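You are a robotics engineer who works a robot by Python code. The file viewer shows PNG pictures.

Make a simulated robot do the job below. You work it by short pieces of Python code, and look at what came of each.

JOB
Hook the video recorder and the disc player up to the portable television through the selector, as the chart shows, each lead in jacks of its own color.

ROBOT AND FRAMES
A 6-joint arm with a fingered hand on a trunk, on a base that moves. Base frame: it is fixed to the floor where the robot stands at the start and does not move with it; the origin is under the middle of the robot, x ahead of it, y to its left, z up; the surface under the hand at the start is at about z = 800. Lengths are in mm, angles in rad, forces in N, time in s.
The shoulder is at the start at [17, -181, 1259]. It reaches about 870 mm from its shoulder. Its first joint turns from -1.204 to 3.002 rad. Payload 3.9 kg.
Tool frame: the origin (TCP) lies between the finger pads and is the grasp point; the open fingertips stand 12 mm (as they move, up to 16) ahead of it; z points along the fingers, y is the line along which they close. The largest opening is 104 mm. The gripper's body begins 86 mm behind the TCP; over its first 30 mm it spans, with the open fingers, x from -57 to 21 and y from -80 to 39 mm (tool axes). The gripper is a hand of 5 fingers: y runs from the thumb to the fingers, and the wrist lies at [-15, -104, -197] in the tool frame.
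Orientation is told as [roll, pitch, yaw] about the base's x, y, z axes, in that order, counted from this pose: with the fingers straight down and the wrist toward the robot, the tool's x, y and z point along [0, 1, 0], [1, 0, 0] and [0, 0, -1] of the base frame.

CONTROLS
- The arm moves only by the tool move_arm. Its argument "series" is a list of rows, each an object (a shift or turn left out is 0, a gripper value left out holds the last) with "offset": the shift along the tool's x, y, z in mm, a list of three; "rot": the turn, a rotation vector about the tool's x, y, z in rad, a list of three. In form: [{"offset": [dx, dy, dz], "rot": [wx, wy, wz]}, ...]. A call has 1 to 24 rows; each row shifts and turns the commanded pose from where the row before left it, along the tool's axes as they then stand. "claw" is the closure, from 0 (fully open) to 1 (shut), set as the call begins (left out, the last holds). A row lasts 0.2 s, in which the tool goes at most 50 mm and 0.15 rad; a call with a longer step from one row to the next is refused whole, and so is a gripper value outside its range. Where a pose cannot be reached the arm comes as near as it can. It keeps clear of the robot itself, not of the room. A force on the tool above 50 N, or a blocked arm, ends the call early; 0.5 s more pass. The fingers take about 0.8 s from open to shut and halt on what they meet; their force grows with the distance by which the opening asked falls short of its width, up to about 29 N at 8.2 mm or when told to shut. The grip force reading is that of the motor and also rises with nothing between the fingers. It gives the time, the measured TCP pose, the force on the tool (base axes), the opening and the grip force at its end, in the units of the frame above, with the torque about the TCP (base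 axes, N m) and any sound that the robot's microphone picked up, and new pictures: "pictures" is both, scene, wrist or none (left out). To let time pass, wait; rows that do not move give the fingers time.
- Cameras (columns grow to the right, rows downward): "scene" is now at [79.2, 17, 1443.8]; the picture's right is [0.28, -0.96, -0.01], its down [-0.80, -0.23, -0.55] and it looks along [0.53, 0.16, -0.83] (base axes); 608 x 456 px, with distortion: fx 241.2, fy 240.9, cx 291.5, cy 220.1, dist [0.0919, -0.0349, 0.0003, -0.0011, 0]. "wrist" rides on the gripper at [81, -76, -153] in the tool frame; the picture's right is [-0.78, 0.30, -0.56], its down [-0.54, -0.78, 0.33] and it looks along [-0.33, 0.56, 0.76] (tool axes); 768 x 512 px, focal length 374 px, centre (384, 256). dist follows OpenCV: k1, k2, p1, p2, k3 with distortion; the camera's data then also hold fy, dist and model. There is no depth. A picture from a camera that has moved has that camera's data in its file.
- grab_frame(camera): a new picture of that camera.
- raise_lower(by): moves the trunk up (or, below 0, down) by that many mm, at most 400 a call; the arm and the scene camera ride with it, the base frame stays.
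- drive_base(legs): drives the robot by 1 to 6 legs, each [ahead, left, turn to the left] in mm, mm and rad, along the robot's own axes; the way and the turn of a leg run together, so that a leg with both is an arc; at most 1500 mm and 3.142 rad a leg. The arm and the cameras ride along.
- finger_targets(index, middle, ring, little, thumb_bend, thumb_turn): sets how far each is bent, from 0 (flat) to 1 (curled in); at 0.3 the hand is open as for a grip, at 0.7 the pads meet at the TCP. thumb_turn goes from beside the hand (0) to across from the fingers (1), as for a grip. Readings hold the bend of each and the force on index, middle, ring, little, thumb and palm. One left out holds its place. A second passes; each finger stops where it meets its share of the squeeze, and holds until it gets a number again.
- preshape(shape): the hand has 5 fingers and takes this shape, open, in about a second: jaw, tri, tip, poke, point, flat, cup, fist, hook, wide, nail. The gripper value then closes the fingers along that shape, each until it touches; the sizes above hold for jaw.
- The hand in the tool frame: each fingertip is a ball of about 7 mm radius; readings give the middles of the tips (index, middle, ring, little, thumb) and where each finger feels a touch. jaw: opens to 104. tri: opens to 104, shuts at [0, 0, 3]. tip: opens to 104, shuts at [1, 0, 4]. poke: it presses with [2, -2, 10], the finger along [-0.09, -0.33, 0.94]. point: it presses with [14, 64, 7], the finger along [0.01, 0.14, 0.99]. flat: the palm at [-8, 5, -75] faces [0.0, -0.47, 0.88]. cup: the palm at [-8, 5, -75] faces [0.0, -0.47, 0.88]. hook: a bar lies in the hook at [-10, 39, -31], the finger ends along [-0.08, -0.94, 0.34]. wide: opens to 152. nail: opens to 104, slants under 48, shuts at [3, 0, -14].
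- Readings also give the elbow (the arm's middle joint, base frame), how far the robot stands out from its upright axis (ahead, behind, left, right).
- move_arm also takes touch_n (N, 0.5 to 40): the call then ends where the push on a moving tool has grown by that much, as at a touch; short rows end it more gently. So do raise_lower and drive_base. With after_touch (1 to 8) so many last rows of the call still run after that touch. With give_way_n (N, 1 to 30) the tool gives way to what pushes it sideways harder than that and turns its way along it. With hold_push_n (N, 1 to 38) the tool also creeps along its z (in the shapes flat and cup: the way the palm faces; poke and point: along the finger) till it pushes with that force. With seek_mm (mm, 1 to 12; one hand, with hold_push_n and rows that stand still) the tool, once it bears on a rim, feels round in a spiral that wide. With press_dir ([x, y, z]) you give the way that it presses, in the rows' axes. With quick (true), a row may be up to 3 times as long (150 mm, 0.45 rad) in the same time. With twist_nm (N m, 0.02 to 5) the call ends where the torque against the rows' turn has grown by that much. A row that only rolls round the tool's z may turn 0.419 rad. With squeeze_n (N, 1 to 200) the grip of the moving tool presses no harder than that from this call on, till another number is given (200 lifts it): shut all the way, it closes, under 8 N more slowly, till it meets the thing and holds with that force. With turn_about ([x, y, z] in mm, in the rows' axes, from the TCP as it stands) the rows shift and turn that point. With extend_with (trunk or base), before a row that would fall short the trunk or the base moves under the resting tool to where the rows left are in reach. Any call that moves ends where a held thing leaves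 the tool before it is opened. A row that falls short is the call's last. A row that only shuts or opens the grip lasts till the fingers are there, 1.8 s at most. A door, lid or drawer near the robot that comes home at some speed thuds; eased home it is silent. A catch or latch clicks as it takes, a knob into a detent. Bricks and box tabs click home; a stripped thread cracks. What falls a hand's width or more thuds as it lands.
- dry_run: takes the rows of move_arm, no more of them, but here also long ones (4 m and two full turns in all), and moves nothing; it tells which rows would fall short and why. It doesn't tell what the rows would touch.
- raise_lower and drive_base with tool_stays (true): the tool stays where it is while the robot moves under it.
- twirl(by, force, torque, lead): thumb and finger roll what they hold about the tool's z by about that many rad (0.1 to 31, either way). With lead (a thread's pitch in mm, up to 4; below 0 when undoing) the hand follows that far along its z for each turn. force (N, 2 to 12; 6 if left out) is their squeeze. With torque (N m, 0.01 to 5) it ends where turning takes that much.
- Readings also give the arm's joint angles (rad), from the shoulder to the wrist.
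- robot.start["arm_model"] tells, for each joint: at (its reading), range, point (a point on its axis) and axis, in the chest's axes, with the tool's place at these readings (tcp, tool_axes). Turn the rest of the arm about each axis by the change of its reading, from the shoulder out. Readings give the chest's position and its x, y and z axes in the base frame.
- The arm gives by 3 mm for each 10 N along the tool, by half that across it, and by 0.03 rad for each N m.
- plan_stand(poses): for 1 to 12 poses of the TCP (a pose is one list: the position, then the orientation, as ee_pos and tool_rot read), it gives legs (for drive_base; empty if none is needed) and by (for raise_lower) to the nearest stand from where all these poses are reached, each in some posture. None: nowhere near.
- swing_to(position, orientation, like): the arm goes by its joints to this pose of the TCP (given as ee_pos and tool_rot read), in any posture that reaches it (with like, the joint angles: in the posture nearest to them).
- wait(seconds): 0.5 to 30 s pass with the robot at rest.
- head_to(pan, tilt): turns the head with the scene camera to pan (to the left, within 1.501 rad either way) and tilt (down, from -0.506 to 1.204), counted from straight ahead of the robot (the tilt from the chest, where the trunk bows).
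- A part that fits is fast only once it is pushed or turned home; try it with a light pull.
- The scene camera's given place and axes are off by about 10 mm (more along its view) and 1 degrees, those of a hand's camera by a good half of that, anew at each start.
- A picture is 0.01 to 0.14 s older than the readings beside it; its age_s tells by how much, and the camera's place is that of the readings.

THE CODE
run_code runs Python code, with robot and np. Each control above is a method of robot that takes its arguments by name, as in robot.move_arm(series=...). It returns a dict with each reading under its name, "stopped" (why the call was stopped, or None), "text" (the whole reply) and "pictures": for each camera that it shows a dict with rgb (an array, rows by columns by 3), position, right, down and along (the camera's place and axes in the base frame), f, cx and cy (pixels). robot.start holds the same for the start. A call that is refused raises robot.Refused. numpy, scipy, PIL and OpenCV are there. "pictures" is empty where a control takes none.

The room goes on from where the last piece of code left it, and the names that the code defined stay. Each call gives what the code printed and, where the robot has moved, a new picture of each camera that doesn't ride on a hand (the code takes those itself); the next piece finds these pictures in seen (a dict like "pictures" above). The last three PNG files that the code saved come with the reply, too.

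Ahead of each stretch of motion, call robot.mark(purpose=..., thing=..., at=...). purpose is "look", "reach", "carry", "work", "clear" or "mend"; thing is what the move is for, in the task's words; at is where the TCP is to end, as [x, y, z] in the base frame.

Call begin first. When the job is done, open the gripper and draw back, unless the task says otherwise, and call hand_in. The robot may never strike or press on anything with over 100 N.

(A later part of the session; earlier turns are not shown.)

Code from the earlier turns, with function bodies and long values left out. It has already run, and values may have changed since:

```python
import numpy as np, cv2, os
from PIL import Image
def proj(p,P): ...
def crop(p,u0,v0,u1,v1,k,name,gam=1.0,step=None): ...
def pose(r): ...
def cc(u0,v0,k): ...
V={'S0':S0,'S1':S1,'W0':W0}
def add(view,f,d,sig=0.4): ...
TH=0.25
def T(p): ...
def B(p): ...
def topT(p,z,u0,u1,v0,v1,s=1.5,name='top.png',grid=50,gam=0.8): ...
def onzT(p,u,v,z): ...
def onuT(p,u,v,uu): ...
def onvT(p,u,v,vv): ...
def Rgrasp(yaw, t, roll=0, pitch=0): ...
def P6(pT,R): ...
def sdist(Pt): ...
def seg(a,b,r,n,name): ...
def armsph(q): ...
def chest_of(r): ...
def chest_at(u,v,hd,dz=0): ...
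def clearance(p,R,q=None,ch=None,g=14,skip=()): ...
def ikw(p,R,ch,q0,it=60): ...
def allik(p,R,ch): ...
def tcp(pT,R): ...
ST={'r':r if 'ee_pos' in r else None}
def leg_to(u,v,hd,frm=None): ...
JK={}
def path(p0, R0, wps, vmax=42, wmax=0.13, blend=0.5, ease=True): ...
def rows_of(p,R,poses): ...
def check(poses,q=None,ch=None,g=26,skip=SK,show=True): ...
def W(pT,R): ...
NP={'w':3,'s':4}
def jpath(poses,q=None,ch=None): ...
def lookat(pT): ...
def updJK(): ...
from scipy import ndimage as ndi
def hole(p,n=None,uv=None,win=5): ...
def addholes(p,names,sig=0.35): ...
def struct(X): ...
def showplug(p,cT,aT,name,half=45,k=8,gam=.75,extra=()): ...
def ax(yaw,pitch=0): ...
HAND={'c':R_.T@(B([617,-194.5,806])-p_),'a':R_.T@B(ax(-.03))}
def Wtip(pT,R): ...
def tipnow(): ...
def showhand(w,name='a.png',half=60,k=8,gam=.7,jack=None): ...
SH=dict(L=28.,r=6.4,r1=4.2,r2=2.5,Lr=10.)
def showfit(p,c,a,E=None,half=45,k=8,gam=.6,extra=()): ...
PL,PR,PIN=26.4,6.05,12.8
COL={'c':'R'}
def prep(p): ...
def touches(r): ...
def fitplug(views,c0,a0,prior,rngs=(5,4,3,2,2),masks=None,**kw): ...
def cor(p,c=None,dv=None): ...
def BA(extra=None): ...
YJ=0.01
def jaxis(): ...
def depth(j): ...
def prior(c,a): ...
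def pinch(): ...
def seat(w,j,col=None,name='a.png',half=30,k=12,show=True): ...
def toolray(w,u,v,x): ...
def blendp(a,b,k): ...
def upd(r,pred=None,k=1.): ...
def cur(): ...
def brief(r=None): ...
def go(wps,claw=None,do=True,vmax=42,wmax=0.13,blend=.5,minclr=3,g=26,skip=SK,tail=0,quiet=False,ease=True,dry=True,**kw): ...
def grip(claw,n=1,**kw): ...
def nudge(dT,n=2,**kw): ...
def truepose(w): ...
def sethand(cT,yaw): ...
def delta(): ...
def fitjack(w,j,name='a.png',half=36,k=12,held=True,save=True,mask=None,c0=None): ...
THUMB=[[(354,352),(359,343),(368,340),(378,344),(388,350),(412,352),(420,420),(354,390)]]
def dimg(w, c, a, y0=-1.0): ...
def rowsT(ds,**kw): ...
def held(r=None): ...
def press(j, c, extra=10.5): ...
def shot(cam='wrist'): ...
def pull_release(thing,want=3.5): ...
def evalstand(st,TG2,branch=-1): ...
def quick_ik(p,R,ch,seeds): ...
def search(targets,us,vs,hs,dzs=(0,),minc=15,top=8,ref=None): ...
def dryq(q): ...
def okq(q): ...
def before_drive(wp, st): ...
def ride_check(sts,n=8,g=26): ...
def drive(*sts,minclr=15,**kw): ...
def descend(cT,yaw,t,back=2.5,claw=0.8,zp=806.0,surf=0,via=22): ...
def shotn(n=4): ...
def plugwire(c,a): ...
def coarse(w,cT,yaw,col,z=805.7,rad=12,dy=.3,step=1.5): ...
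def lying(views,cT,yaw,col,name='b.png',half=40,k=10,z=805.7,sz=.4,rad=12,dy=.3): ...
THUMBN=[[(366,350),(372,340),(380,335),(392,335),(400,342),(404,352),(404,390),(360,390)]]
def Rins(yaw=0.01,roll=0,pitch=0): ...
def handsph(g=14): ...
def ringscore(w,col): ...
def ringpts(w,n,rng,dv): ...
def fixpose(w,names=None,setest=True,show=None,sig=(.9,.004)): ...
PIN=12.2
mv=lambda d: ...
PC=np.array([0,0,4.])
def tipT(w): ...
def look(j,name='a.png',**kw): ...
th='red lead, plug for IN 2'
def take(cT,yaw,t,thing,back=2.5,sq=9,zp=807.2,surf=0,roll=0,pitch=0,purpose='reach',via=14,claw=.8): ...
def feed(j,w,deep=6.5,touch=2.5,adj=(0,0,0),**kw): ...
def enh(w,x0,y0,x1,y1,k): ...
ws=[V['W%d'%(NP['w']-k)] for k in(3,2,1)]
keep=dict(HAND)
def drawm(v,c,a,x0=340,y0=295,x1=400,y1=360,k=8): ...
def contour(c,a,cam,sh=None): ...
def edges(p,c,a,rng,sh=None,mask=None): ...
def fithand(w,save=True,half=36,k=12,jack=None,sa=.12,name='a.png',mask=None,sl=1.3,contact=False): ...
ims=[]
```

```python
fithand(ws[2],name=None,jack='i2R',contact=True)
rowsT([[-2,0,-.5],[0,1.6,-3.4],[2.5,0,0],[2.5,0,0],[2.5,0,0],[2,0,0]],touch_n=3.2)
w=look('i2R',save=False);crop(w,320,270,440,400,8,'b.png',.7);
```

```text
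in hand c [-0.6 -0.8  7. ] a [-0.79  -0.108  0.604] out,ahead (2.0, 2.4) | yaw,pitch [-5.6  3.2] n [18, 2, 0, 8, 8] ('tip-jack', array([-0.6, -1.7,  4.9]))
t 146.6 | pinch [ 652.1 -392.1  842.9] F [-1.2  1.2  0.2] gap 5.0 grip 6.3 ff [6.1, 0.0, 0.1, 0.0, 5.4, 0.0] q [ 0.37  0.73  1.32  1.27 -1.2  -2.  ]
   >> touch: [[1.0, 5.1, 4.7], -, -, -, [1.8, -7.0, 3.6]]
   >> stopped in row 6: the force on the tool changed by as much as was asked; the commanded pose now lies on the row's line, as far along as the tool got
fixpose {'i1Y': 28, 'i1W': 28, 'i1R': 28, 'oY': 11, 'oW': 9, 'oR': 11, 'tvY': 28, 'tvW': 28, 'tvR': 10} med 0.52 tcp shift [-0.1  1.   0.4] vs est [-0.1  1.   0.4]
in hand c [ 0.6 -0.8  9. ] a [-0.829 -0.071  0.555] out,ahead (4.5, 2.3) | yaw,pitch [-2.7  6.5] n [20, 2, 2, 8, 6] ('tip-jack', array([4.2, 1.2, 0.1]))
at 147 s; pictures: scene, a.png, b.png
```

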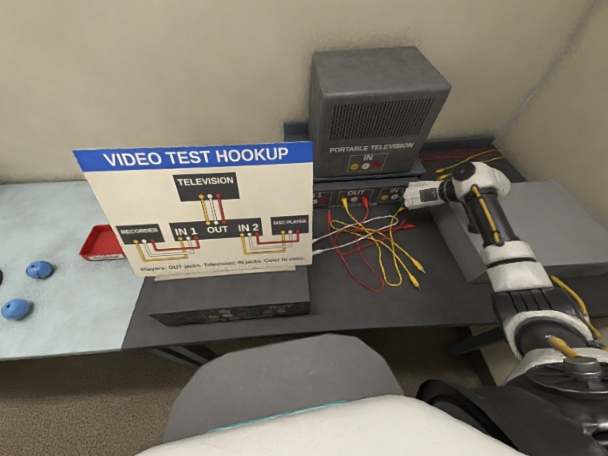

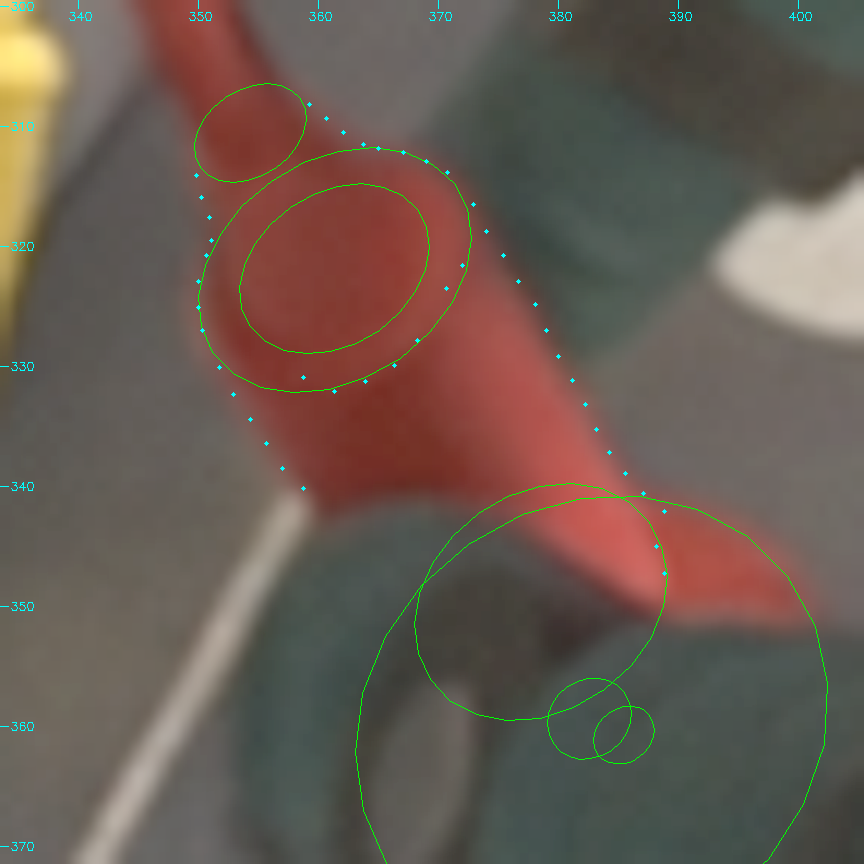

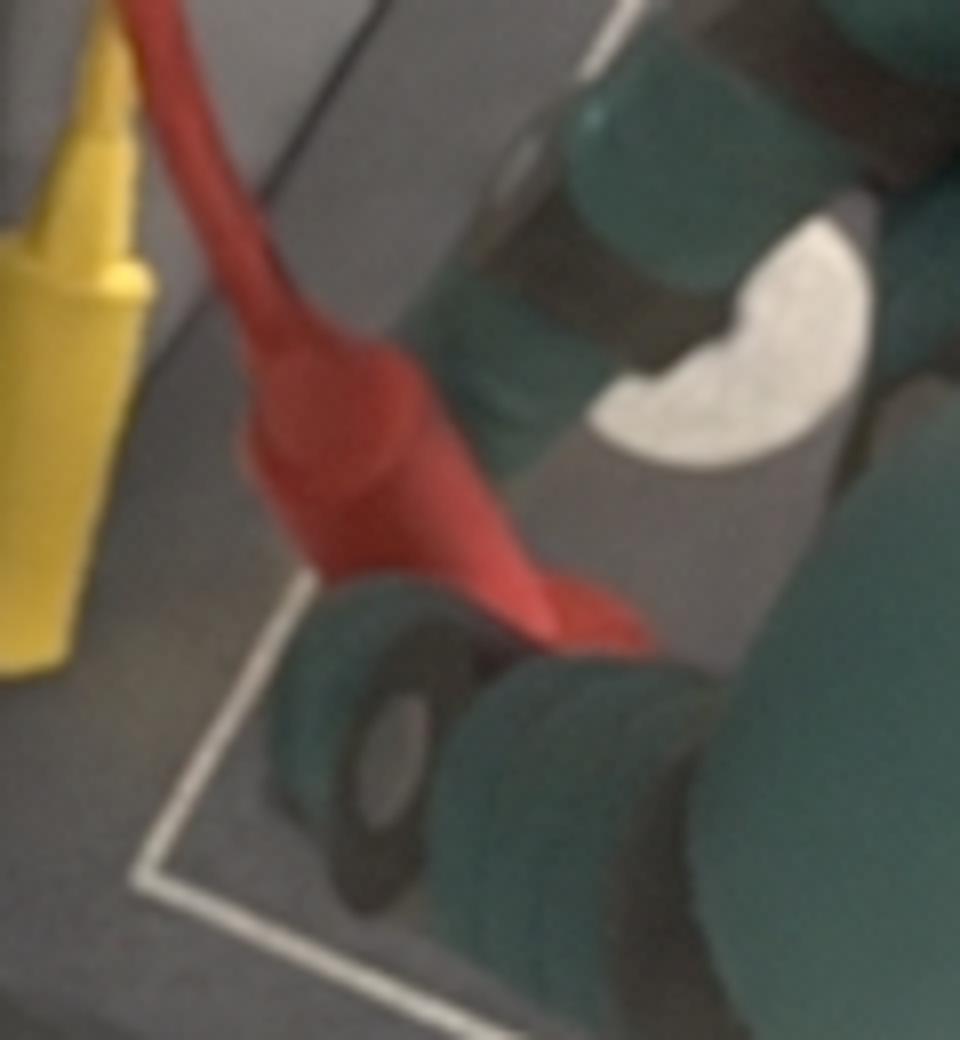

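```python
HAND.update(c=np.array([.6,-.8,9.]),a=np.array([-.829,-.071,.555]))
rowsT([[1.5,-1,.5],[2,-.7,.3],[1.5,0,0]])
w=shot();fixpose(w);COL['ring']=True;c,a=fitjack(w,'i2R',held=held())
```

```text
t 147.7 | pinch [ 656.4 -393.9  844.9] F [-2.3  2.1 -0.2] gap 5.0 grip 9.3 ff [9.5, 0.1, 0.1, 0.1, 7.3, 0.0] q [ 0.39  0.72  1.3   1.26 -1.22 -2.01]
   >> touch: [[2.2, 6.2, 4.7], -, -, -, [2.0, -6.2, 4.5]]
fixpose {'i1Y': 28, 'i1W': 27, 'i1R': 28, 'oY': 10, 'oW': 7, 'oR': 17, 'tvY': 28, 'tvW': 28, 'tvR': 12} med 0.72 tcp shift [-0.1  0.7  0.7] vs est [-0.6 -0.3  1.6]
i2R gap 5.0 yaw,pitch [-1.1  4.6] centre [ 656.8 -394.2  840.8] pinch [ 656.4 -393.2  845.6] out,ahead (4.9, 0.1) y -0.1 n 40 rear px [360.1 320.2]
at 148 s; pictures: scene, a.png
```

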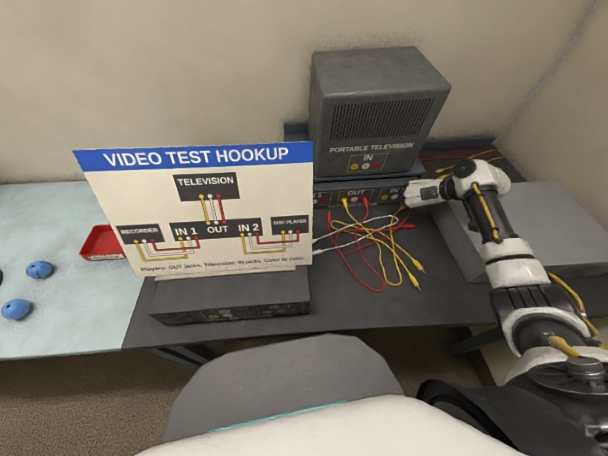

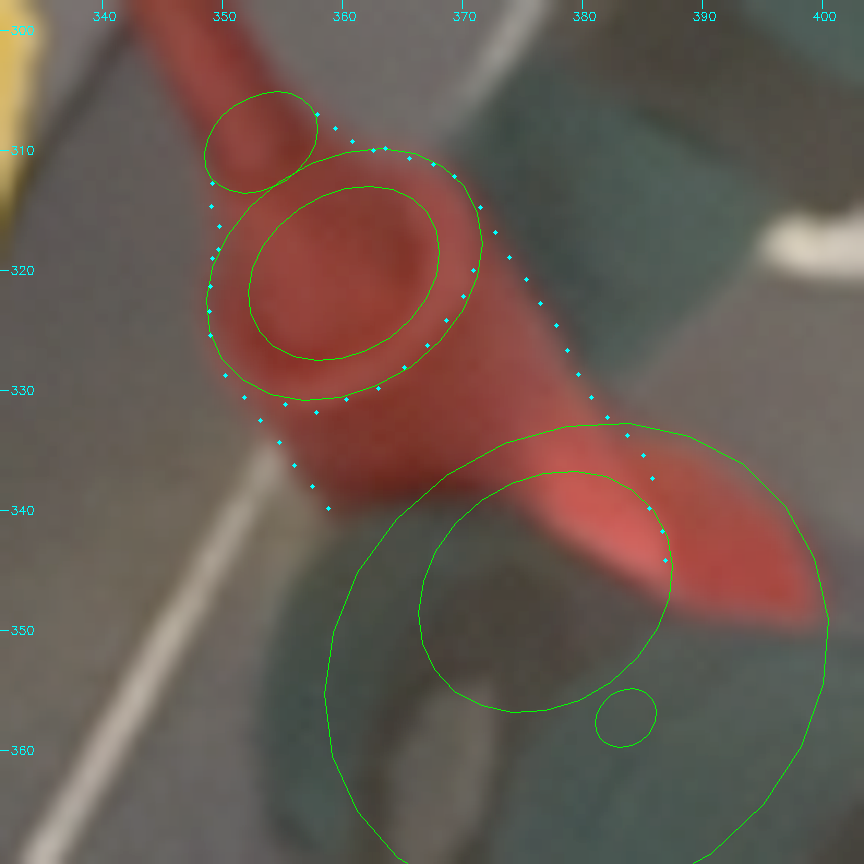

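```python
def regrip(j,c,t=137,roll=0,back=2.5,droop=.5,R=None):
    R=Rgrasp(YJ,t,roll) if R is None else R;gp=T(c)-back*jaxis()-[0,0,droop]
    p0,R0=cur();ps=[(p0,R0)]+path(p0,R0,[W(gp,R)],vmax=4,wmax=.05,ease=False)
    r=robot.move_arm(series=rows_of(p0,R0,ps),claw=.81);upd(r,W(gp,R),.2);brief()
    w=shot();fixpose(w);COL['ring']=True
    return (w,)+fitjack(w,j,held=False,c0=c-[0,0,droop],mask=THUMBO)
THUMBO=[[(345,365),(350,355),(362,351),(374,355),(386,360),(412,360),(420,420),(345,400)]]
robot.mark(purpose='work',thing=th,at=tcp(T(c)-[2.5,0,0],cur()[1]).tolist())
w,c,a=regrip('i2R',c,137,-15);crop(w,320,270,440,400,8,'b.png',.7);
```

```text
t 149.5 | pinch [ 653.9 -394.7  839.7] F [-0.3  1.1 -0.1] gap 20.9 grip 0.1 ff [0.0, 0.1, 0.0, 0.0, 0.0, 0.1] q [ 0.32  0.72  1.38  1.21 -1.14 -2.03]
fixpose {'i1Y': 28, 'i1W': 28, 'i1R': 27, 'oY': 11, 'oW': 8, 'oR': 6, 'tvY': 28, 'tvW': 28} med 0.74 tcp shift [-0.4  0.9  0.7] vs est [-0.8  0.6  0.2]
i2R gap 5.7 yaw,pitch [-3.9  4. ] centre [ 656.1 -393.3  840.8] pinch [ 653.5 -393.7  840.4] out,ahead (-0.4, 2.6) y 0.2 n 43 rear px [372.  319.6]
at 150 s; pictures: scene, a.png, b.png
```

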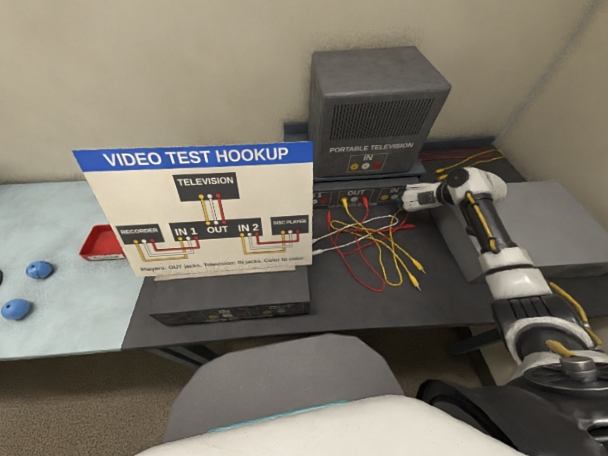

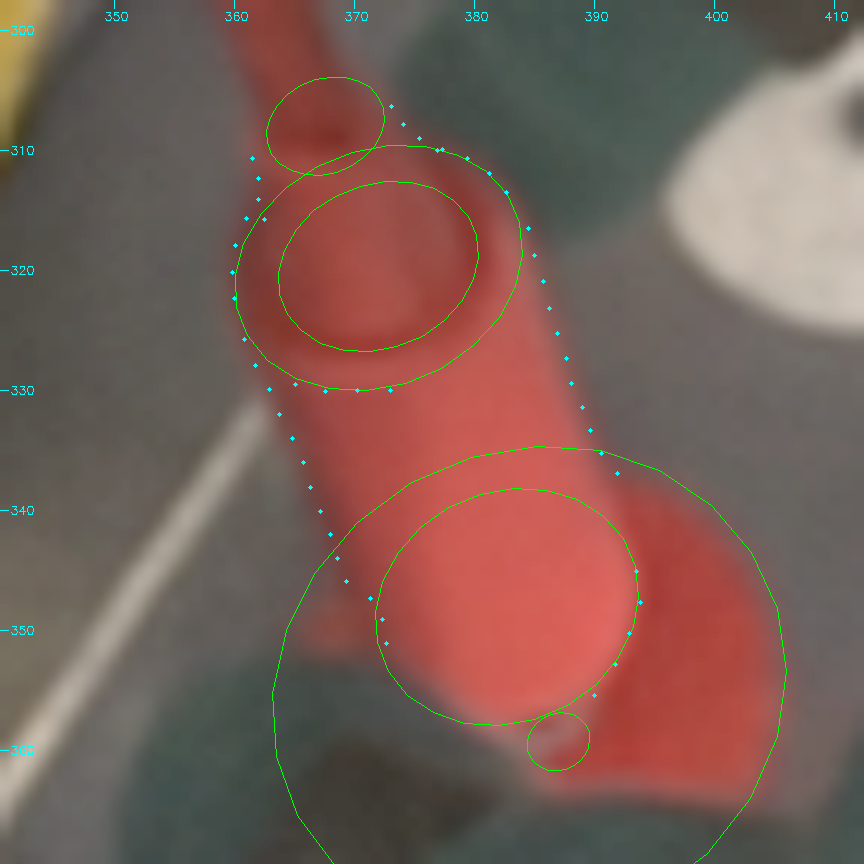

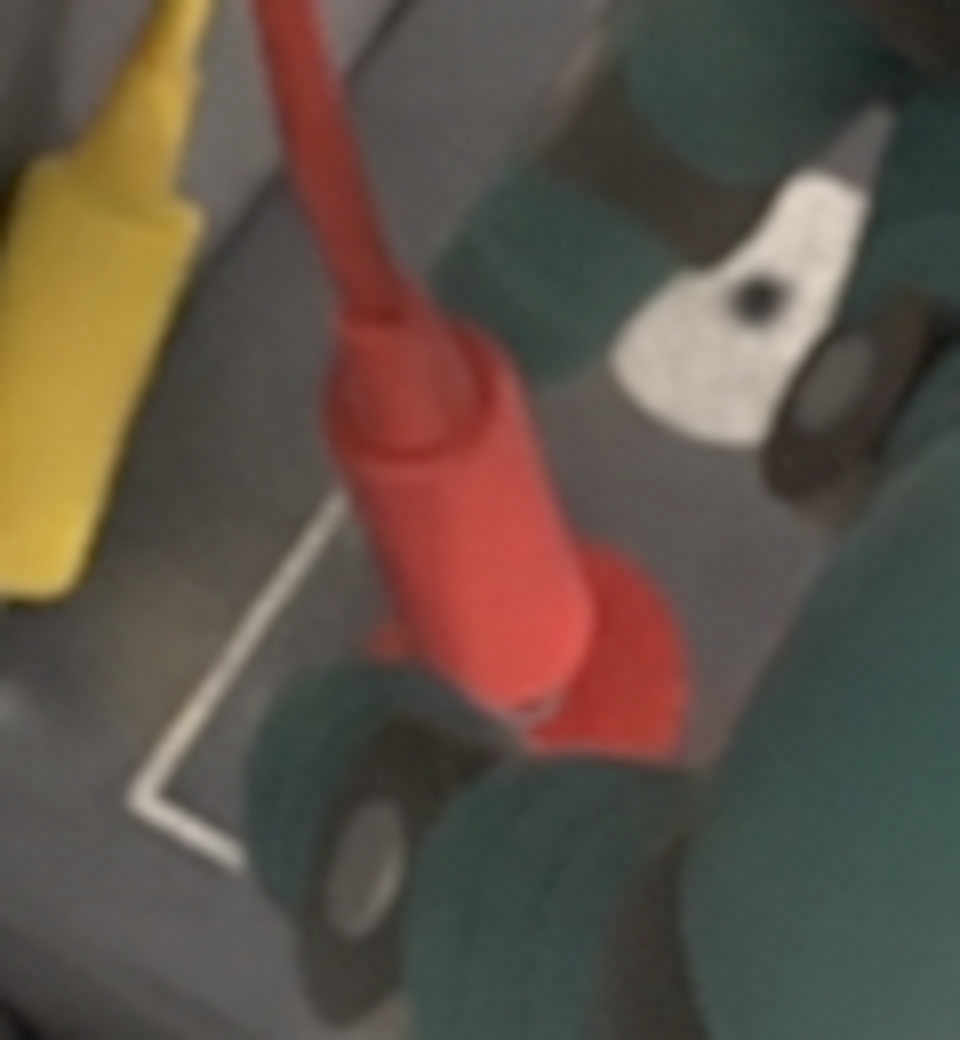

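```python
grip(1.0,n=2,squeeze_n=9)
assert held()
robot.mark(purpose='work',thing=th+', press home',at=(cur()[0]+B(7*jaxis())).tolist())
press('i2R',c)
w=shot();fixpose(w);c,a=fitjack(w,'i2R');print(dimg(w,c,a))
```

```text
t 150.9 | pinch [ 654.1 -394.5  839.6] F [ 0.2  2.  -0.2] gap 8.3 grip 8.6 ff [9.3, 0.1, 0.1, 0.1, 7.7, 0.0] q [ 0.32  0.72  1.38  1.21 -1.14 -2.04]
   >> touch: [[0.8, 5.1, 4.4], -, -, -, [0.1, -7.4, 2.9]]
press 7.2 [ 0.  -1.8  1.1]
t 152.9 | pinch [ 663.2 -395.8  841. ] F [-17.1   4.9   1.8] gap 8.6 grip 12.3 ff [17.2, 0.0, 0.0, 0.0, 12.5, 0.0] q [ 0.39  0.69  1.29  1.19 -1.18 -2.07]
   >> touch: [[0.7, 6.5, 4.7], -, -, -, [3.2, -6.4, 2.6]]
fixpose {'i1Y': 28, 'i1W': 28, 'i1R': 27, 'oY': 11, 'oW': 7, 'oR': 13, 'tvY': 28, 'tvW': 28, 'tvR': 11} med 0.74 tcp shift [-0.5  1.7  0.3] vs est [-8.7  1.5  0.1]
i2R gap -4.6 yaw,pitch [2.3 2.5] centre [ 666.3 -395.2  841.4] pinch [ 662.7 -394.1  841.4] out,ahead (0.4, 3.6) y -1.1 n 19 rear px [371.7 325.1]
(0.6, 3.9)
at 153 s; pictures: scene, a.png
```

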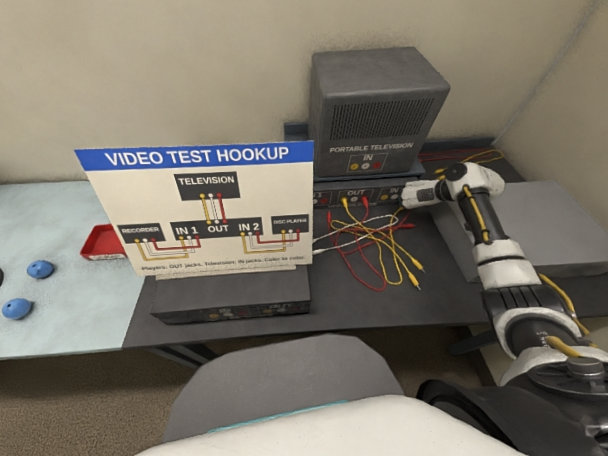

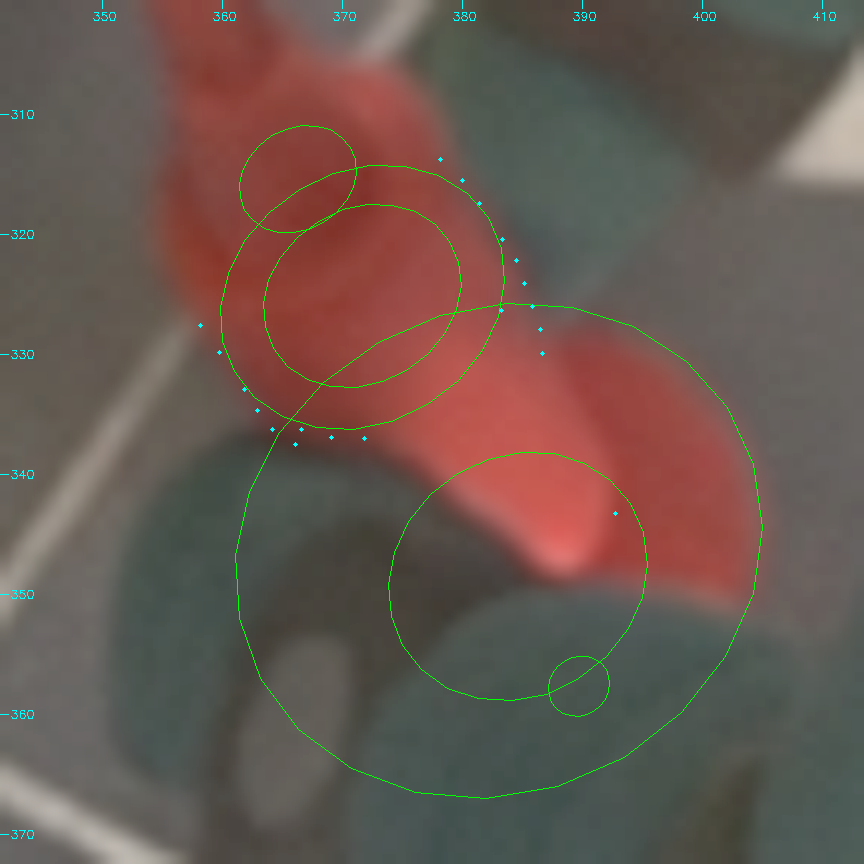

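```python
def depthfit(w,j,held=True,mask=None,gaps=(-1.6,1,4),name='a.png'):
    best=None;keep=dict(HAND);import io,contextlib
    for g_ in gaps:
        buf=io.StringIO()
        with contextlib.redirect_stdout(buf): c,a=fitjack(w,j,held=held,mask=mask,c0=B(JK[j]-(14+g_)*jaxis()),name=None,save=False)
        n=float(buf.getvalue().split(' n ')[1].split()[0])
        if best is None or n>best[0]: best=(n,c)
    return fitjack(w,j,held=held,mask=mask,c0=best[1],name=name)
c,a=depthfit(w,'i2R');print(dimg(w,c,a))
```

```text
i2R gap 3.0 yaw,pitch [1.7 4. ] centre [ 658.8 -395.3  840.7] pinch [ 662.7 -394.1  841.4] out,ahead (0.7, -4.0) y -0.9 n 35 rear px [366.6 316.3]
(0.6, -4.1)
at 153 s; pictures: a.png
```

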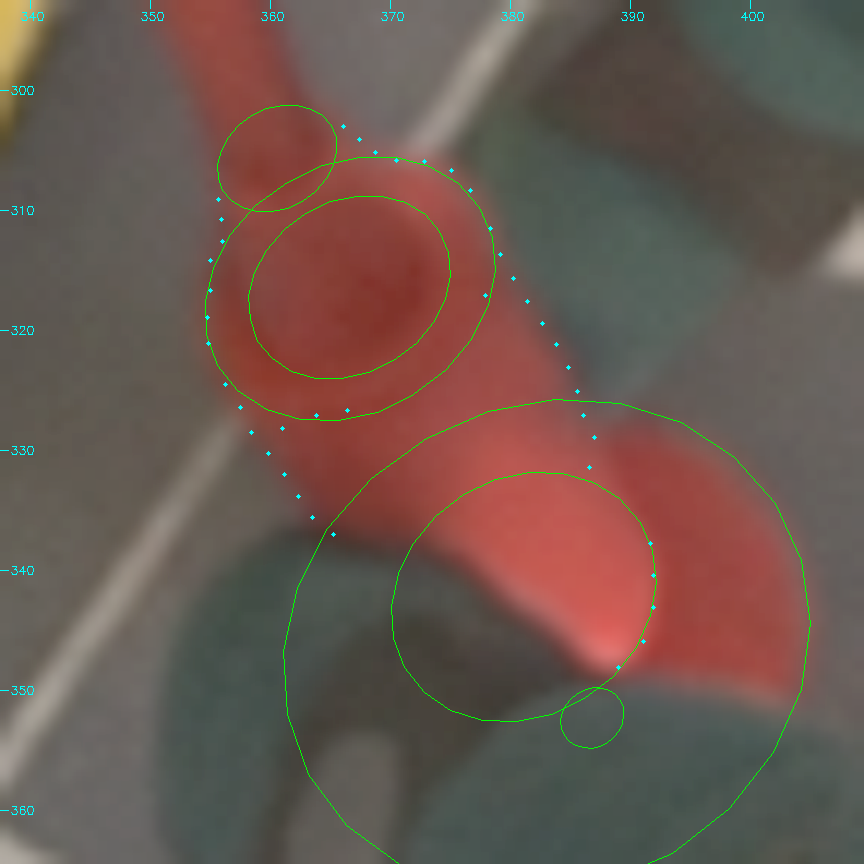

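```python
rowsT([[0,1.3,.8],[0,1.3,.7],[0,0,0]])
w=shot();fixpose(w);c,a=depthfit(w,'i2R');print(dimg(w,c,a))
```

```text
t 153.6 | pinch [ 667.1 -394.7  841.5] F [-10.3   2.5  -0.6] gap 8.5 grip 12.7 ff [14.3, 0.0, 0.0, 0.0, 12.5, 0.0] q [ 0.4   0.69  1.3   1.18 -1.18 -2.07]
   >> touch: [[1.8, 5.8, 3.6], -, -, -, [3.3, -5.8, 2.9]]
   >> heard: snap
fixpose {'i1Y': 28, 'i1W': 28, 'i1R': 26, 'oY': 13, 'oW': 6, 'oR': 15, 'tvY': 28, 'tvW': 28, 'tvR': 12} med 0.74 tcp shift [-0.5  0.5  0.7] vs est [ 2.1 -2.5 -0.7]
i2R gap -0.6 yaw,pitch [-0.2  2.5] centre [ 662.3 -394.8  841.5] pinch [ 666.6 -394.3  842.2] out,ahead (0.6, -4.3) y -0.3 n 38 rear px [367.6 316.8]
(0.1, -5.6)
at 154 s; pictures: scene, a.png
```

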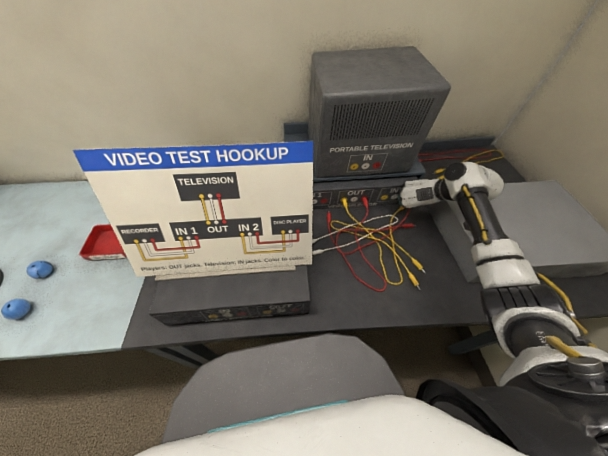

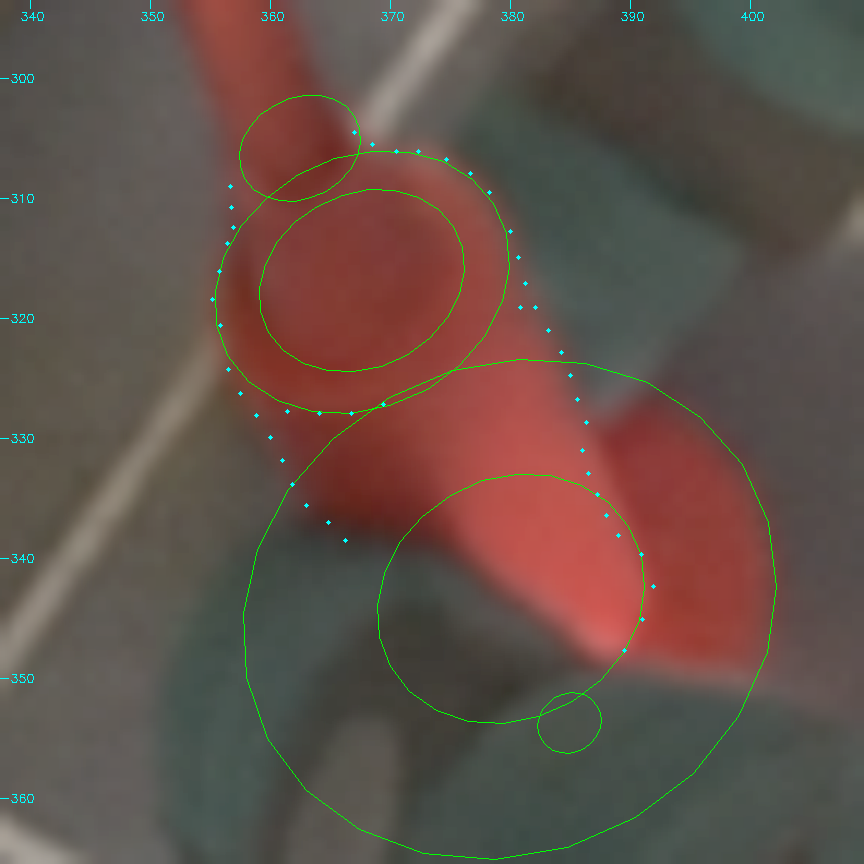

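```python
pull_release(th)
w=shot();fixpose(w);c,a=depthfit(w,'i2R',held=False,mask=THUMBO)
s=shot('scene');topT(s,805,330,720,-500,-20,2.5,'b.png');
```

```text
t 154.5 | pinch [ 665.1 -394.5  842.2] F [3.7 0.2 0.5] gap 7.9 grip 12.8 ff [11.0, 0.0, 0.0, 0.0, 11.2, 0.0] q [ 0.36  0.7   1.34  1.19 -1.15 -2.05]
   >> touch: [[1.6, 6.5, 3.7], -, -, -, [1.0, -6.2, 2.3]]
PULL 3.7
t 155.8 | pinch [ 662.  -394.9  840.5] F [0.  0.5 0.5] gap 24.2 grip 0.0 ff [0.0, 0.1, 0.0, 0.1, 0.1, 0.0] q [ 0.36  0.7   1.34  1.19 -1.15 -2.05]
fixpose {'i1Y': 28, 'i1W': 28, 'i1R': 27, 'oY': 12, 'oW': 9, 'oR': 12, 'tvY': 28, 'tvW': 28, 'tvR': 8} med 0.74 tcp shift [-0.9  1.1  0.1] vs est [-3.4  0.8 -1.3]
i2R gap -0.4 yaw,pitch [ 0.5 -0.5] centre [ 662.2 -394.8  842.3] pinch [ 661.1 -393.8  840.6] out,ahead (-1.5, 1.0) y -1.4 n 39 rear px [372.1 323.3]
at 156 s; pictures: scene, a.png, b.png
```

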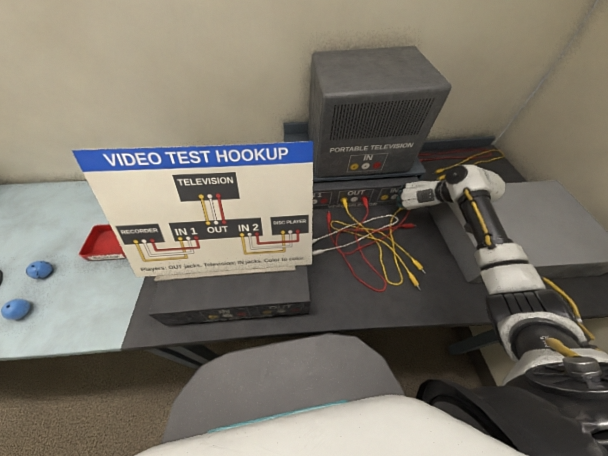

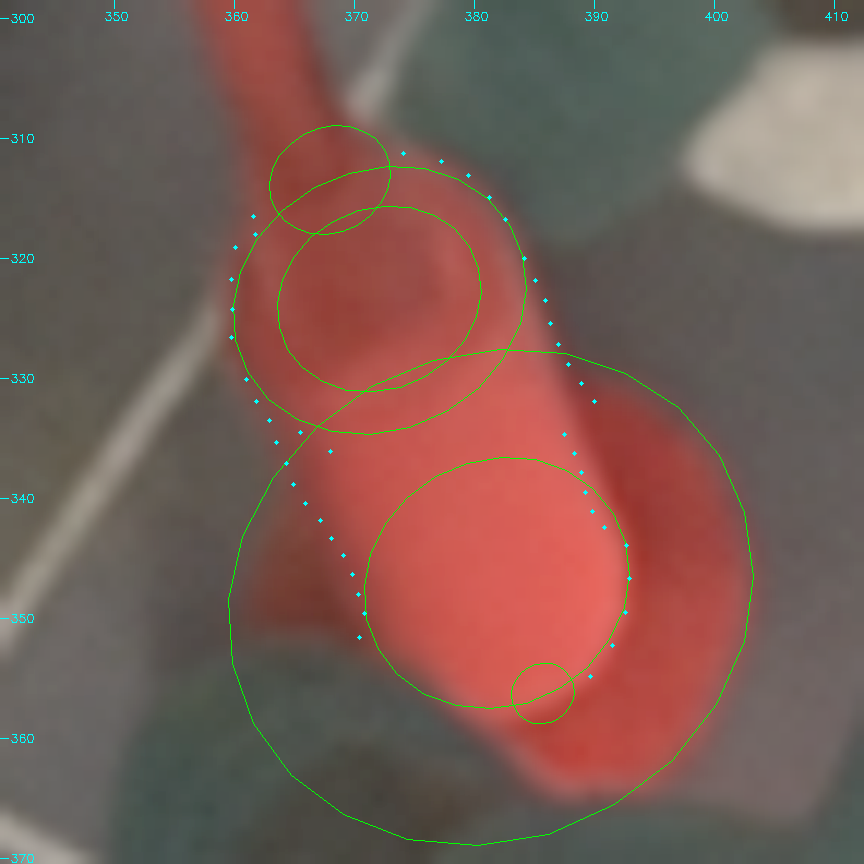

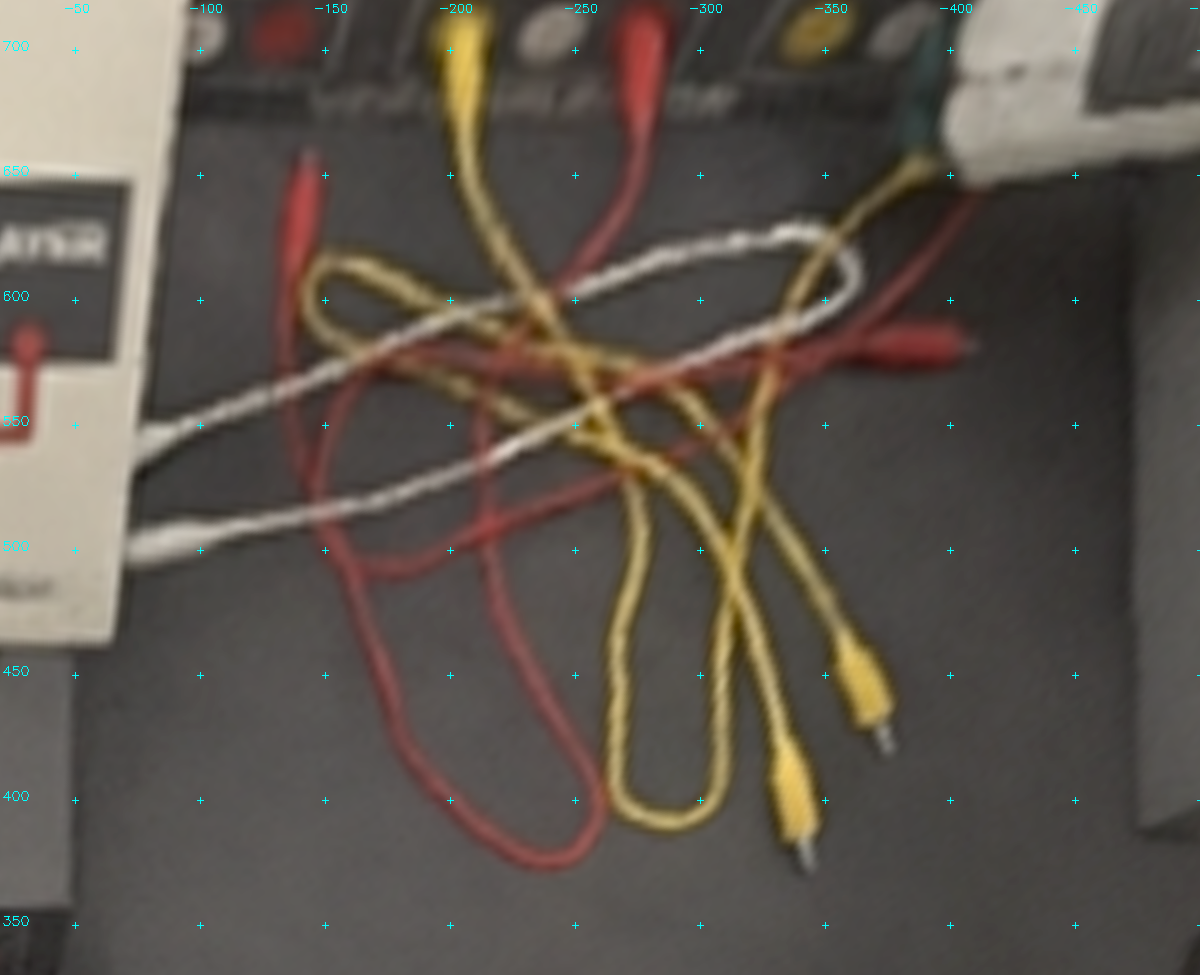

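```python
x,y,h0=ST['r']['robot x, y, heading'];st0=(*T([x,y,0])[:2],h0-TH)
evalstand(st0,{'P1':([447,-366,808],-2.65,137,0),'P2':([400,-338,808],-2.95,137,0),'P2r':([400,-338,808],-2.95,137,-10),'j':(JK['i2Y']-[20,0,0],0,143,0)})
def sweep(wps,g=26):
    p,R=cur();ps=path(p,R,wps);J=jpath(ps);print(J[::max(1,len(J)//10)].round(2));return ps
p0,R0=cur()
for nm,c_,yw in[('P1',[447,-366,806],-2.65),('P2',[400,-338,806],-2.95)]:
    wps=[(p0+B([-14,0,30]),R0),W([570,-370,900],Rgrasp(-1.2,150)),W(np.array(c_)+[15,5,60],Rgrasp(yw+.3,140)),W(np.array(c_)+[0,0,3],Rgrasp(yw,137))]
    print(nm);ps=sweep(wps);go(wps,do=False)
```

```text
stand (np.float64(62.63977510748872), np.float64(12.903820150762984), 0.10599999999999998)
   P1 [ 0.24  0.13  1.36 -0.79 -1.83  0.76] [(44.0, 'cam', 'table'), (80.0, 'curl', 'disc')]
   P2 none
   P2r none
   j [ 0.37  0.67  1.34  1.35 -1.21 -1.9 ] [(7.0, 'curl', 'sel'), (33.0, 'curl', 'shelf')]
P1
[[ 0.32  0.75  1.41  1.23 -1.15 -2.    0.  ]
 [ 0.16  0.82  1.62  1.14 -1.   -1.61  0.02]
 [ 0.06  0.81  1.76  0.92 -0.92 -1.2   0.02]
 [ 0.01  0.77  1.85  0.67 -0.93 -0.82  0.03]
 [-0.01  0.7   1.92  0.42 -1.02 -0.5   0.03]
 [-0.    0.59  1.95  0.18 -1.16 -0.26  0.01]
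 [ 0.03  0.45  1.96 -0.06 -1.3  -0.11  0.  ]
 [ 0.07  0.31  1.92 -0.32 -1.42  0.02  0.01]
 [ 0.1   0.21  1.84 -0.55 -1.52  0.15  0.01]
 [ 0.14  0.15  1.75 -0.72 -1.63  0.31  0.01]
 [ 0.18  0.12  1.61 -0.81 -1.75  0.51  0.01]
 [ 0.24  0.13  1.4  -0.81 -1.82  0.72  0.  ]]
rows 24 ik err 0.0 jump 0.2 q end [ 0.25  0.13  0.    1.35 -0.8  -1.83  0.76] [(19.0, 'curl', 'sel', 0), (28.0, 'cam', 'disc', 0), (42.0, 'curl', 'shelf', 0), (45.0, 'cam', 'table', 23)]
every row is in reach
P2
[[ 0.32  0.75  1.41  1.23 -1.15 -2.    0.01]
 [ 0.16  0.82  1.63  1.14 -1.   -1.6   0.02]
 [ 0.06  0.81  1.76  0.91 -0.91 -1.19  0.02]
 [ 0.    0.77  1.85  0.65 -0.93 -0.8   0.03]
 [-0.01  0.69  1.92  0.4  -1.03 -0.48  0.03]
 [-0.    0.58  1.97  0.17 -1.18 -0.24  0.01]
 [ 0.03  0.44  1.98 -0.08 -1.34 -0.09  0.  ]
 [ 0.06  0.28  1.95 -0.35 -1.46  0.02  0.01]
 [ 0.09  0.17  1.89 -0.58 -1.57  0.16  0.01]
 [ 0.12  0.1   1.81 -0.75 -1.69  0.31  0.01]
 [ 0.15  0.07  1.73 -0.85 -1.84  0.48  0.01]
 [ 0.18  0.08  1.61 -0.86 -1.99  0.68  0.01]
 [ 0.22  0.11  1.42 -0.77 -2.01  0.91 18.73]]
rows 26 ik err 22.5 jump 0.21 q end [ 0.24  0.11  0.    1.38 -0.74 -2.01  0.96] [(19.0, 'curl', 'sel', 0), (29.0, 'cam', 'disc', 0), (42.0, 'curl', 'shelf', 0), (45.0, 'cam', 'table', 25)]
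would fall short: row 22, 23, 24 (row 22: joint 5 at its end (1 is at the shoulder); short by 9.0 mm and 0.07 rad; the last pose is in reach with the trunk moved by 50.0 mm; with extend_with the robot looks for a place from which the rows are in reach)
at 156 s; pictures: scene
```

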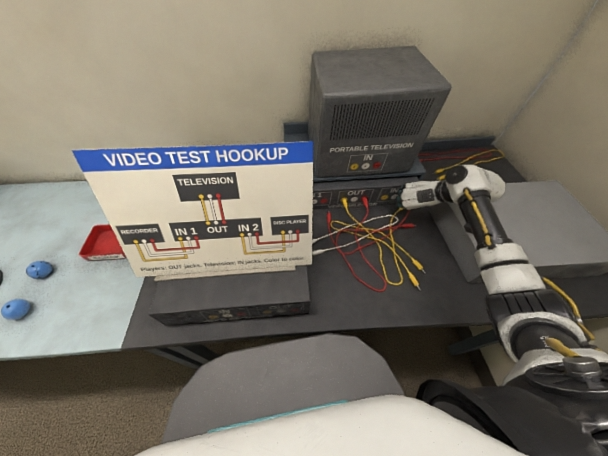

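```python
cY,yY=np.array([447,-366,805.7]),-2.65
th='yellow lead, plug for IN 2'
ST['est']=blendp(pose(ST['r']),truepose(w),.6);p0,R0=cur()
robot.mark(purpose='reach',thing=th,at=tcp([447,-366,808],Rgrasp(yY,138)).tolist())
go([(p0+B([-12,0,28]),R0),W([570,-370,895],Rgrasp(-1.2,148)),W(cY+[22,8,62],Rgrasp(yY+.25,140)),W(cY+[7,4,32],Rgrasp(yY,138))],claw=.79,wmax=.148)
w1=shot();fixpose(w1,names=list(JK));crop(w1,0,0,768,512,1.5,'a.png',.8)
cY,yY=lying([w1],cY,yY,'Y')
```

```text
rows 21 ik err 0.0 jump 0.24 q end [ 0.27  0.13  0.    1.42 -0.81 -1.89  0.7 ] [(19.0, 'curl', 'sel', 0), (28.0, 'cam', 'disc', 0), (42.0, 'curl', 'shelf', 0), (58.0, 'curl', 'tv', 2)]
t 160.6 | pinch [ 454.  -362.6  840.8] F [0.4 0.1 0. ] gap 23.1 grip 0.0 ff [0.1, 0.1, 0.0, 0.1, 0.1, 0.1] q [ 0.28  0.13  1.42 -0.82 -1.9   0.69]
   miss [ 0.  -0.6  3.1]
fixpose: no rings
lying [ 441.7 -365.   805.8] yaw -2.722 pitch -0.007 n [48]
at 161 s; pictures: scene, a.png, b.png
```

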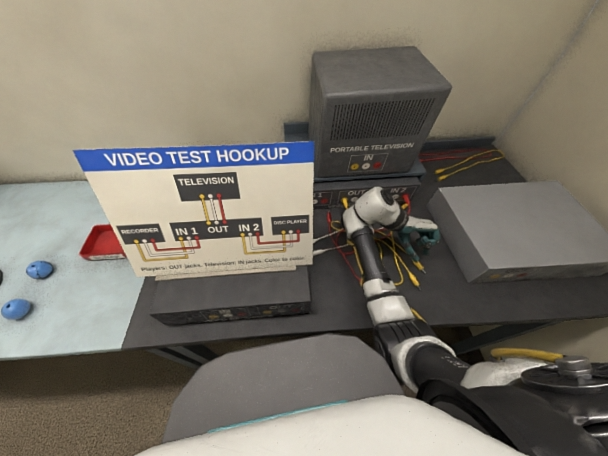

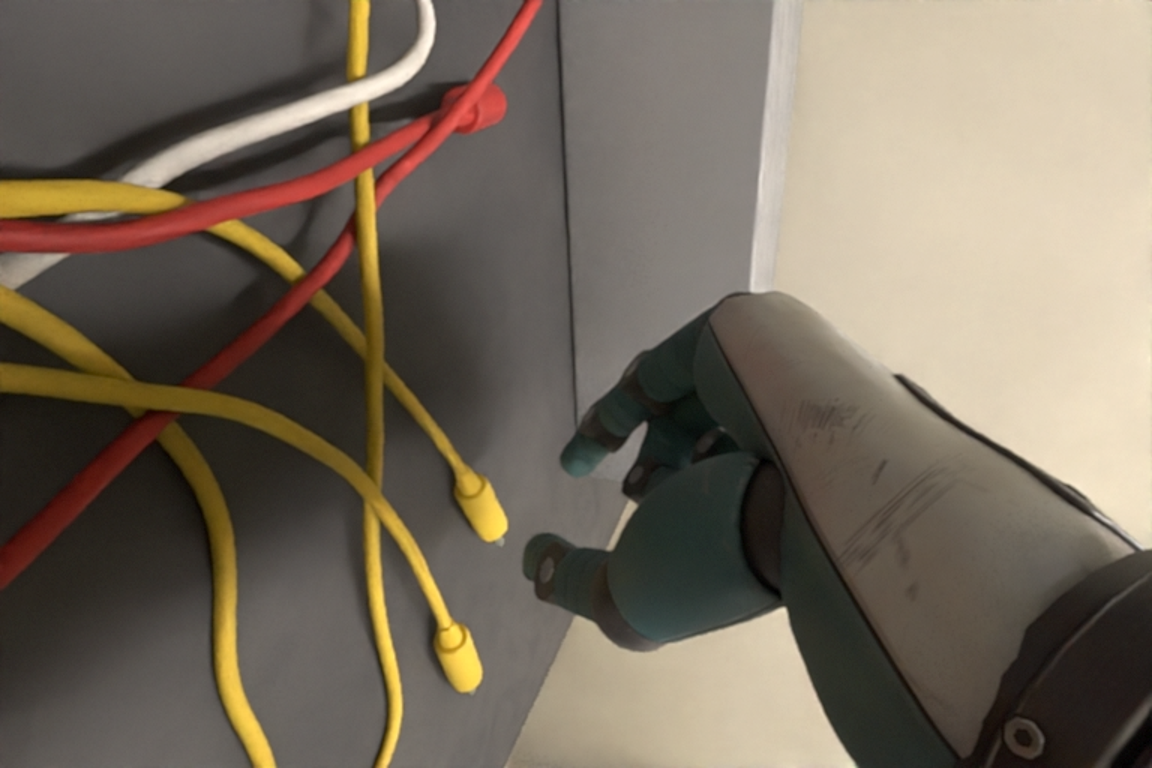

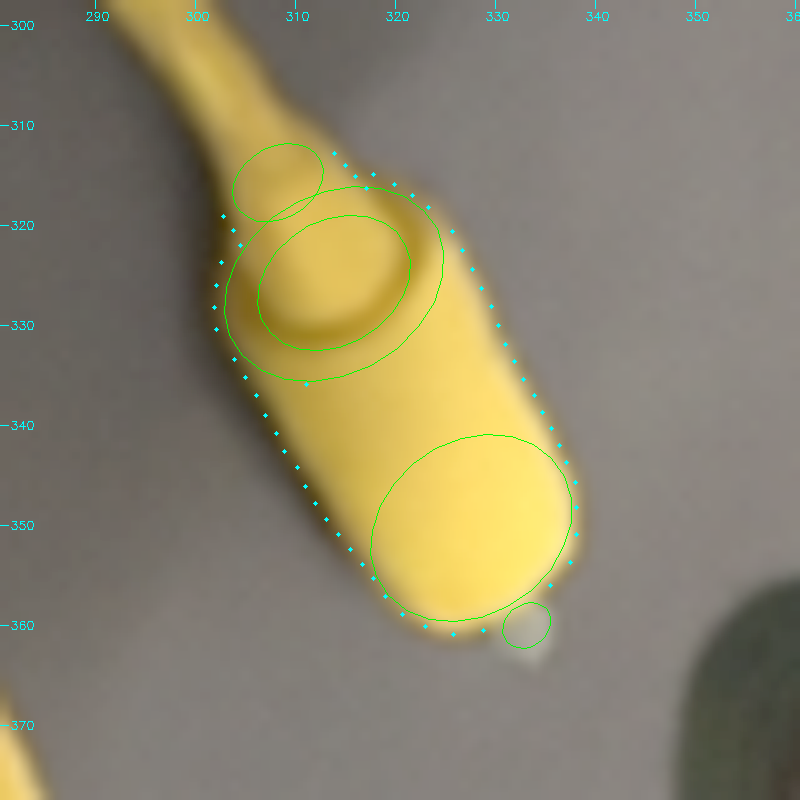

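```python
def ok_grip(): return min(ST['r']['finger forces'][0],ST['r']['finger forces'][4])>1.5
ST['est']=pose(ST['r'])
take(cY+[1.5,.5,0],-2.70,138,th)
if ok_grip():
    Ri=Rgrasp(YJ,140,0);tp=JK['i2Y']-18*jaxis()+[0,0,-2]
    robot.mark(purpose='carry',thing=th,at=Wtip(tp,Ri)[0].tolist())
    p0,R0=cur()
    go([W([446,-364,838],Rgrasp(-2.6,139)),W([530,-375,868],Rgrasp(-1.35,141)),Wtip(tp-[22,8,-6],Rgrasp(-.25,140)),Wtip(tp,Ri)],g=10,wmax=.148,dry=False)
    w=look('i2Y',sl=2.5);crop(w,0,0,768,512,1.5,'b.png',.8)
```

```text
t 161.7 | pinch [ 444.8 -363.3  808.7] F [-0.1  0.   1.5] gap 21.2 grip 0.0 ff [1.0, 0.1, 0.0, 0.1, 0.9, 0.0] q [ 0.26  0.12  1.35 -0.79 -1.87  0.8 ]
   >> touch: [[3.5, 19.5, 11.9], -, -, -, [2.8, -22.2, 11.6]]
t 162.9 | pinch [ 448.3 -363.8  809.2] F [ 1.2 -1.8  4.8] gap 4.4 grip 8.9 ff [10.4, 0.0, 0.0, 0.0, 6.5, 0.0] q [ 0.26  0.13  1.34 -0.79 -1.87  0.8 ]
   >> touch: [[1.9, 10.1, 8.2], -, -, -, [1.2, -5.1, 5.4]]
hand [ 0.5 -0.6  8.3] [-0.74  0.    0.67] (3.5, 2.5)
rows 20 ik err 0.0 jump 0.26 q end [ 0.24  0.74  0.    1.48  1.44 -1.11 -1.9 ] [(35.0, 'curl', 'sel', 19), (49.0, 'cam', 'disc', 19), (62.0, 'curl', 'shelf', 19), (66.0, 'elbow', 'table', 0)]
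t 167.4 | pinch [ 630.4 -325.7  843.2] F [-0.2 -0.7  0.6] gap 4.0 grip 4.1 ff [4.1, 0.0, 0.1, 0.0, 4.6, 0.0] q [ 0.23  0.74  1.5   1.43 -1.11 -1.89]
   >> touch: [[1.7, 5.5, 5.5], -, -, -, [1.7, -5.1, 5.2]]
fixpose {'i1Y': 28, 'i1W': 28, 'i1R': 28, 'oY': 7, 'i2W': 20, 'i2R': 9} med 0.73 tcp shift [ 0.3  1.1 -0.6] vs est [ 0.4  1.3 -0.7]
in hand c [-0.3 -0.2  9.6] a [-0.759 -0.057  0.648] out,ahead (4.1, 3.8) | yaw,pitch [-2.3 -0.3] n [20, 2, 1, 8, 8] ('tip-jack', array([-15.3,   1.6,  -3.6]))
at 167 s; pictures: scene, a.png, b.png
```

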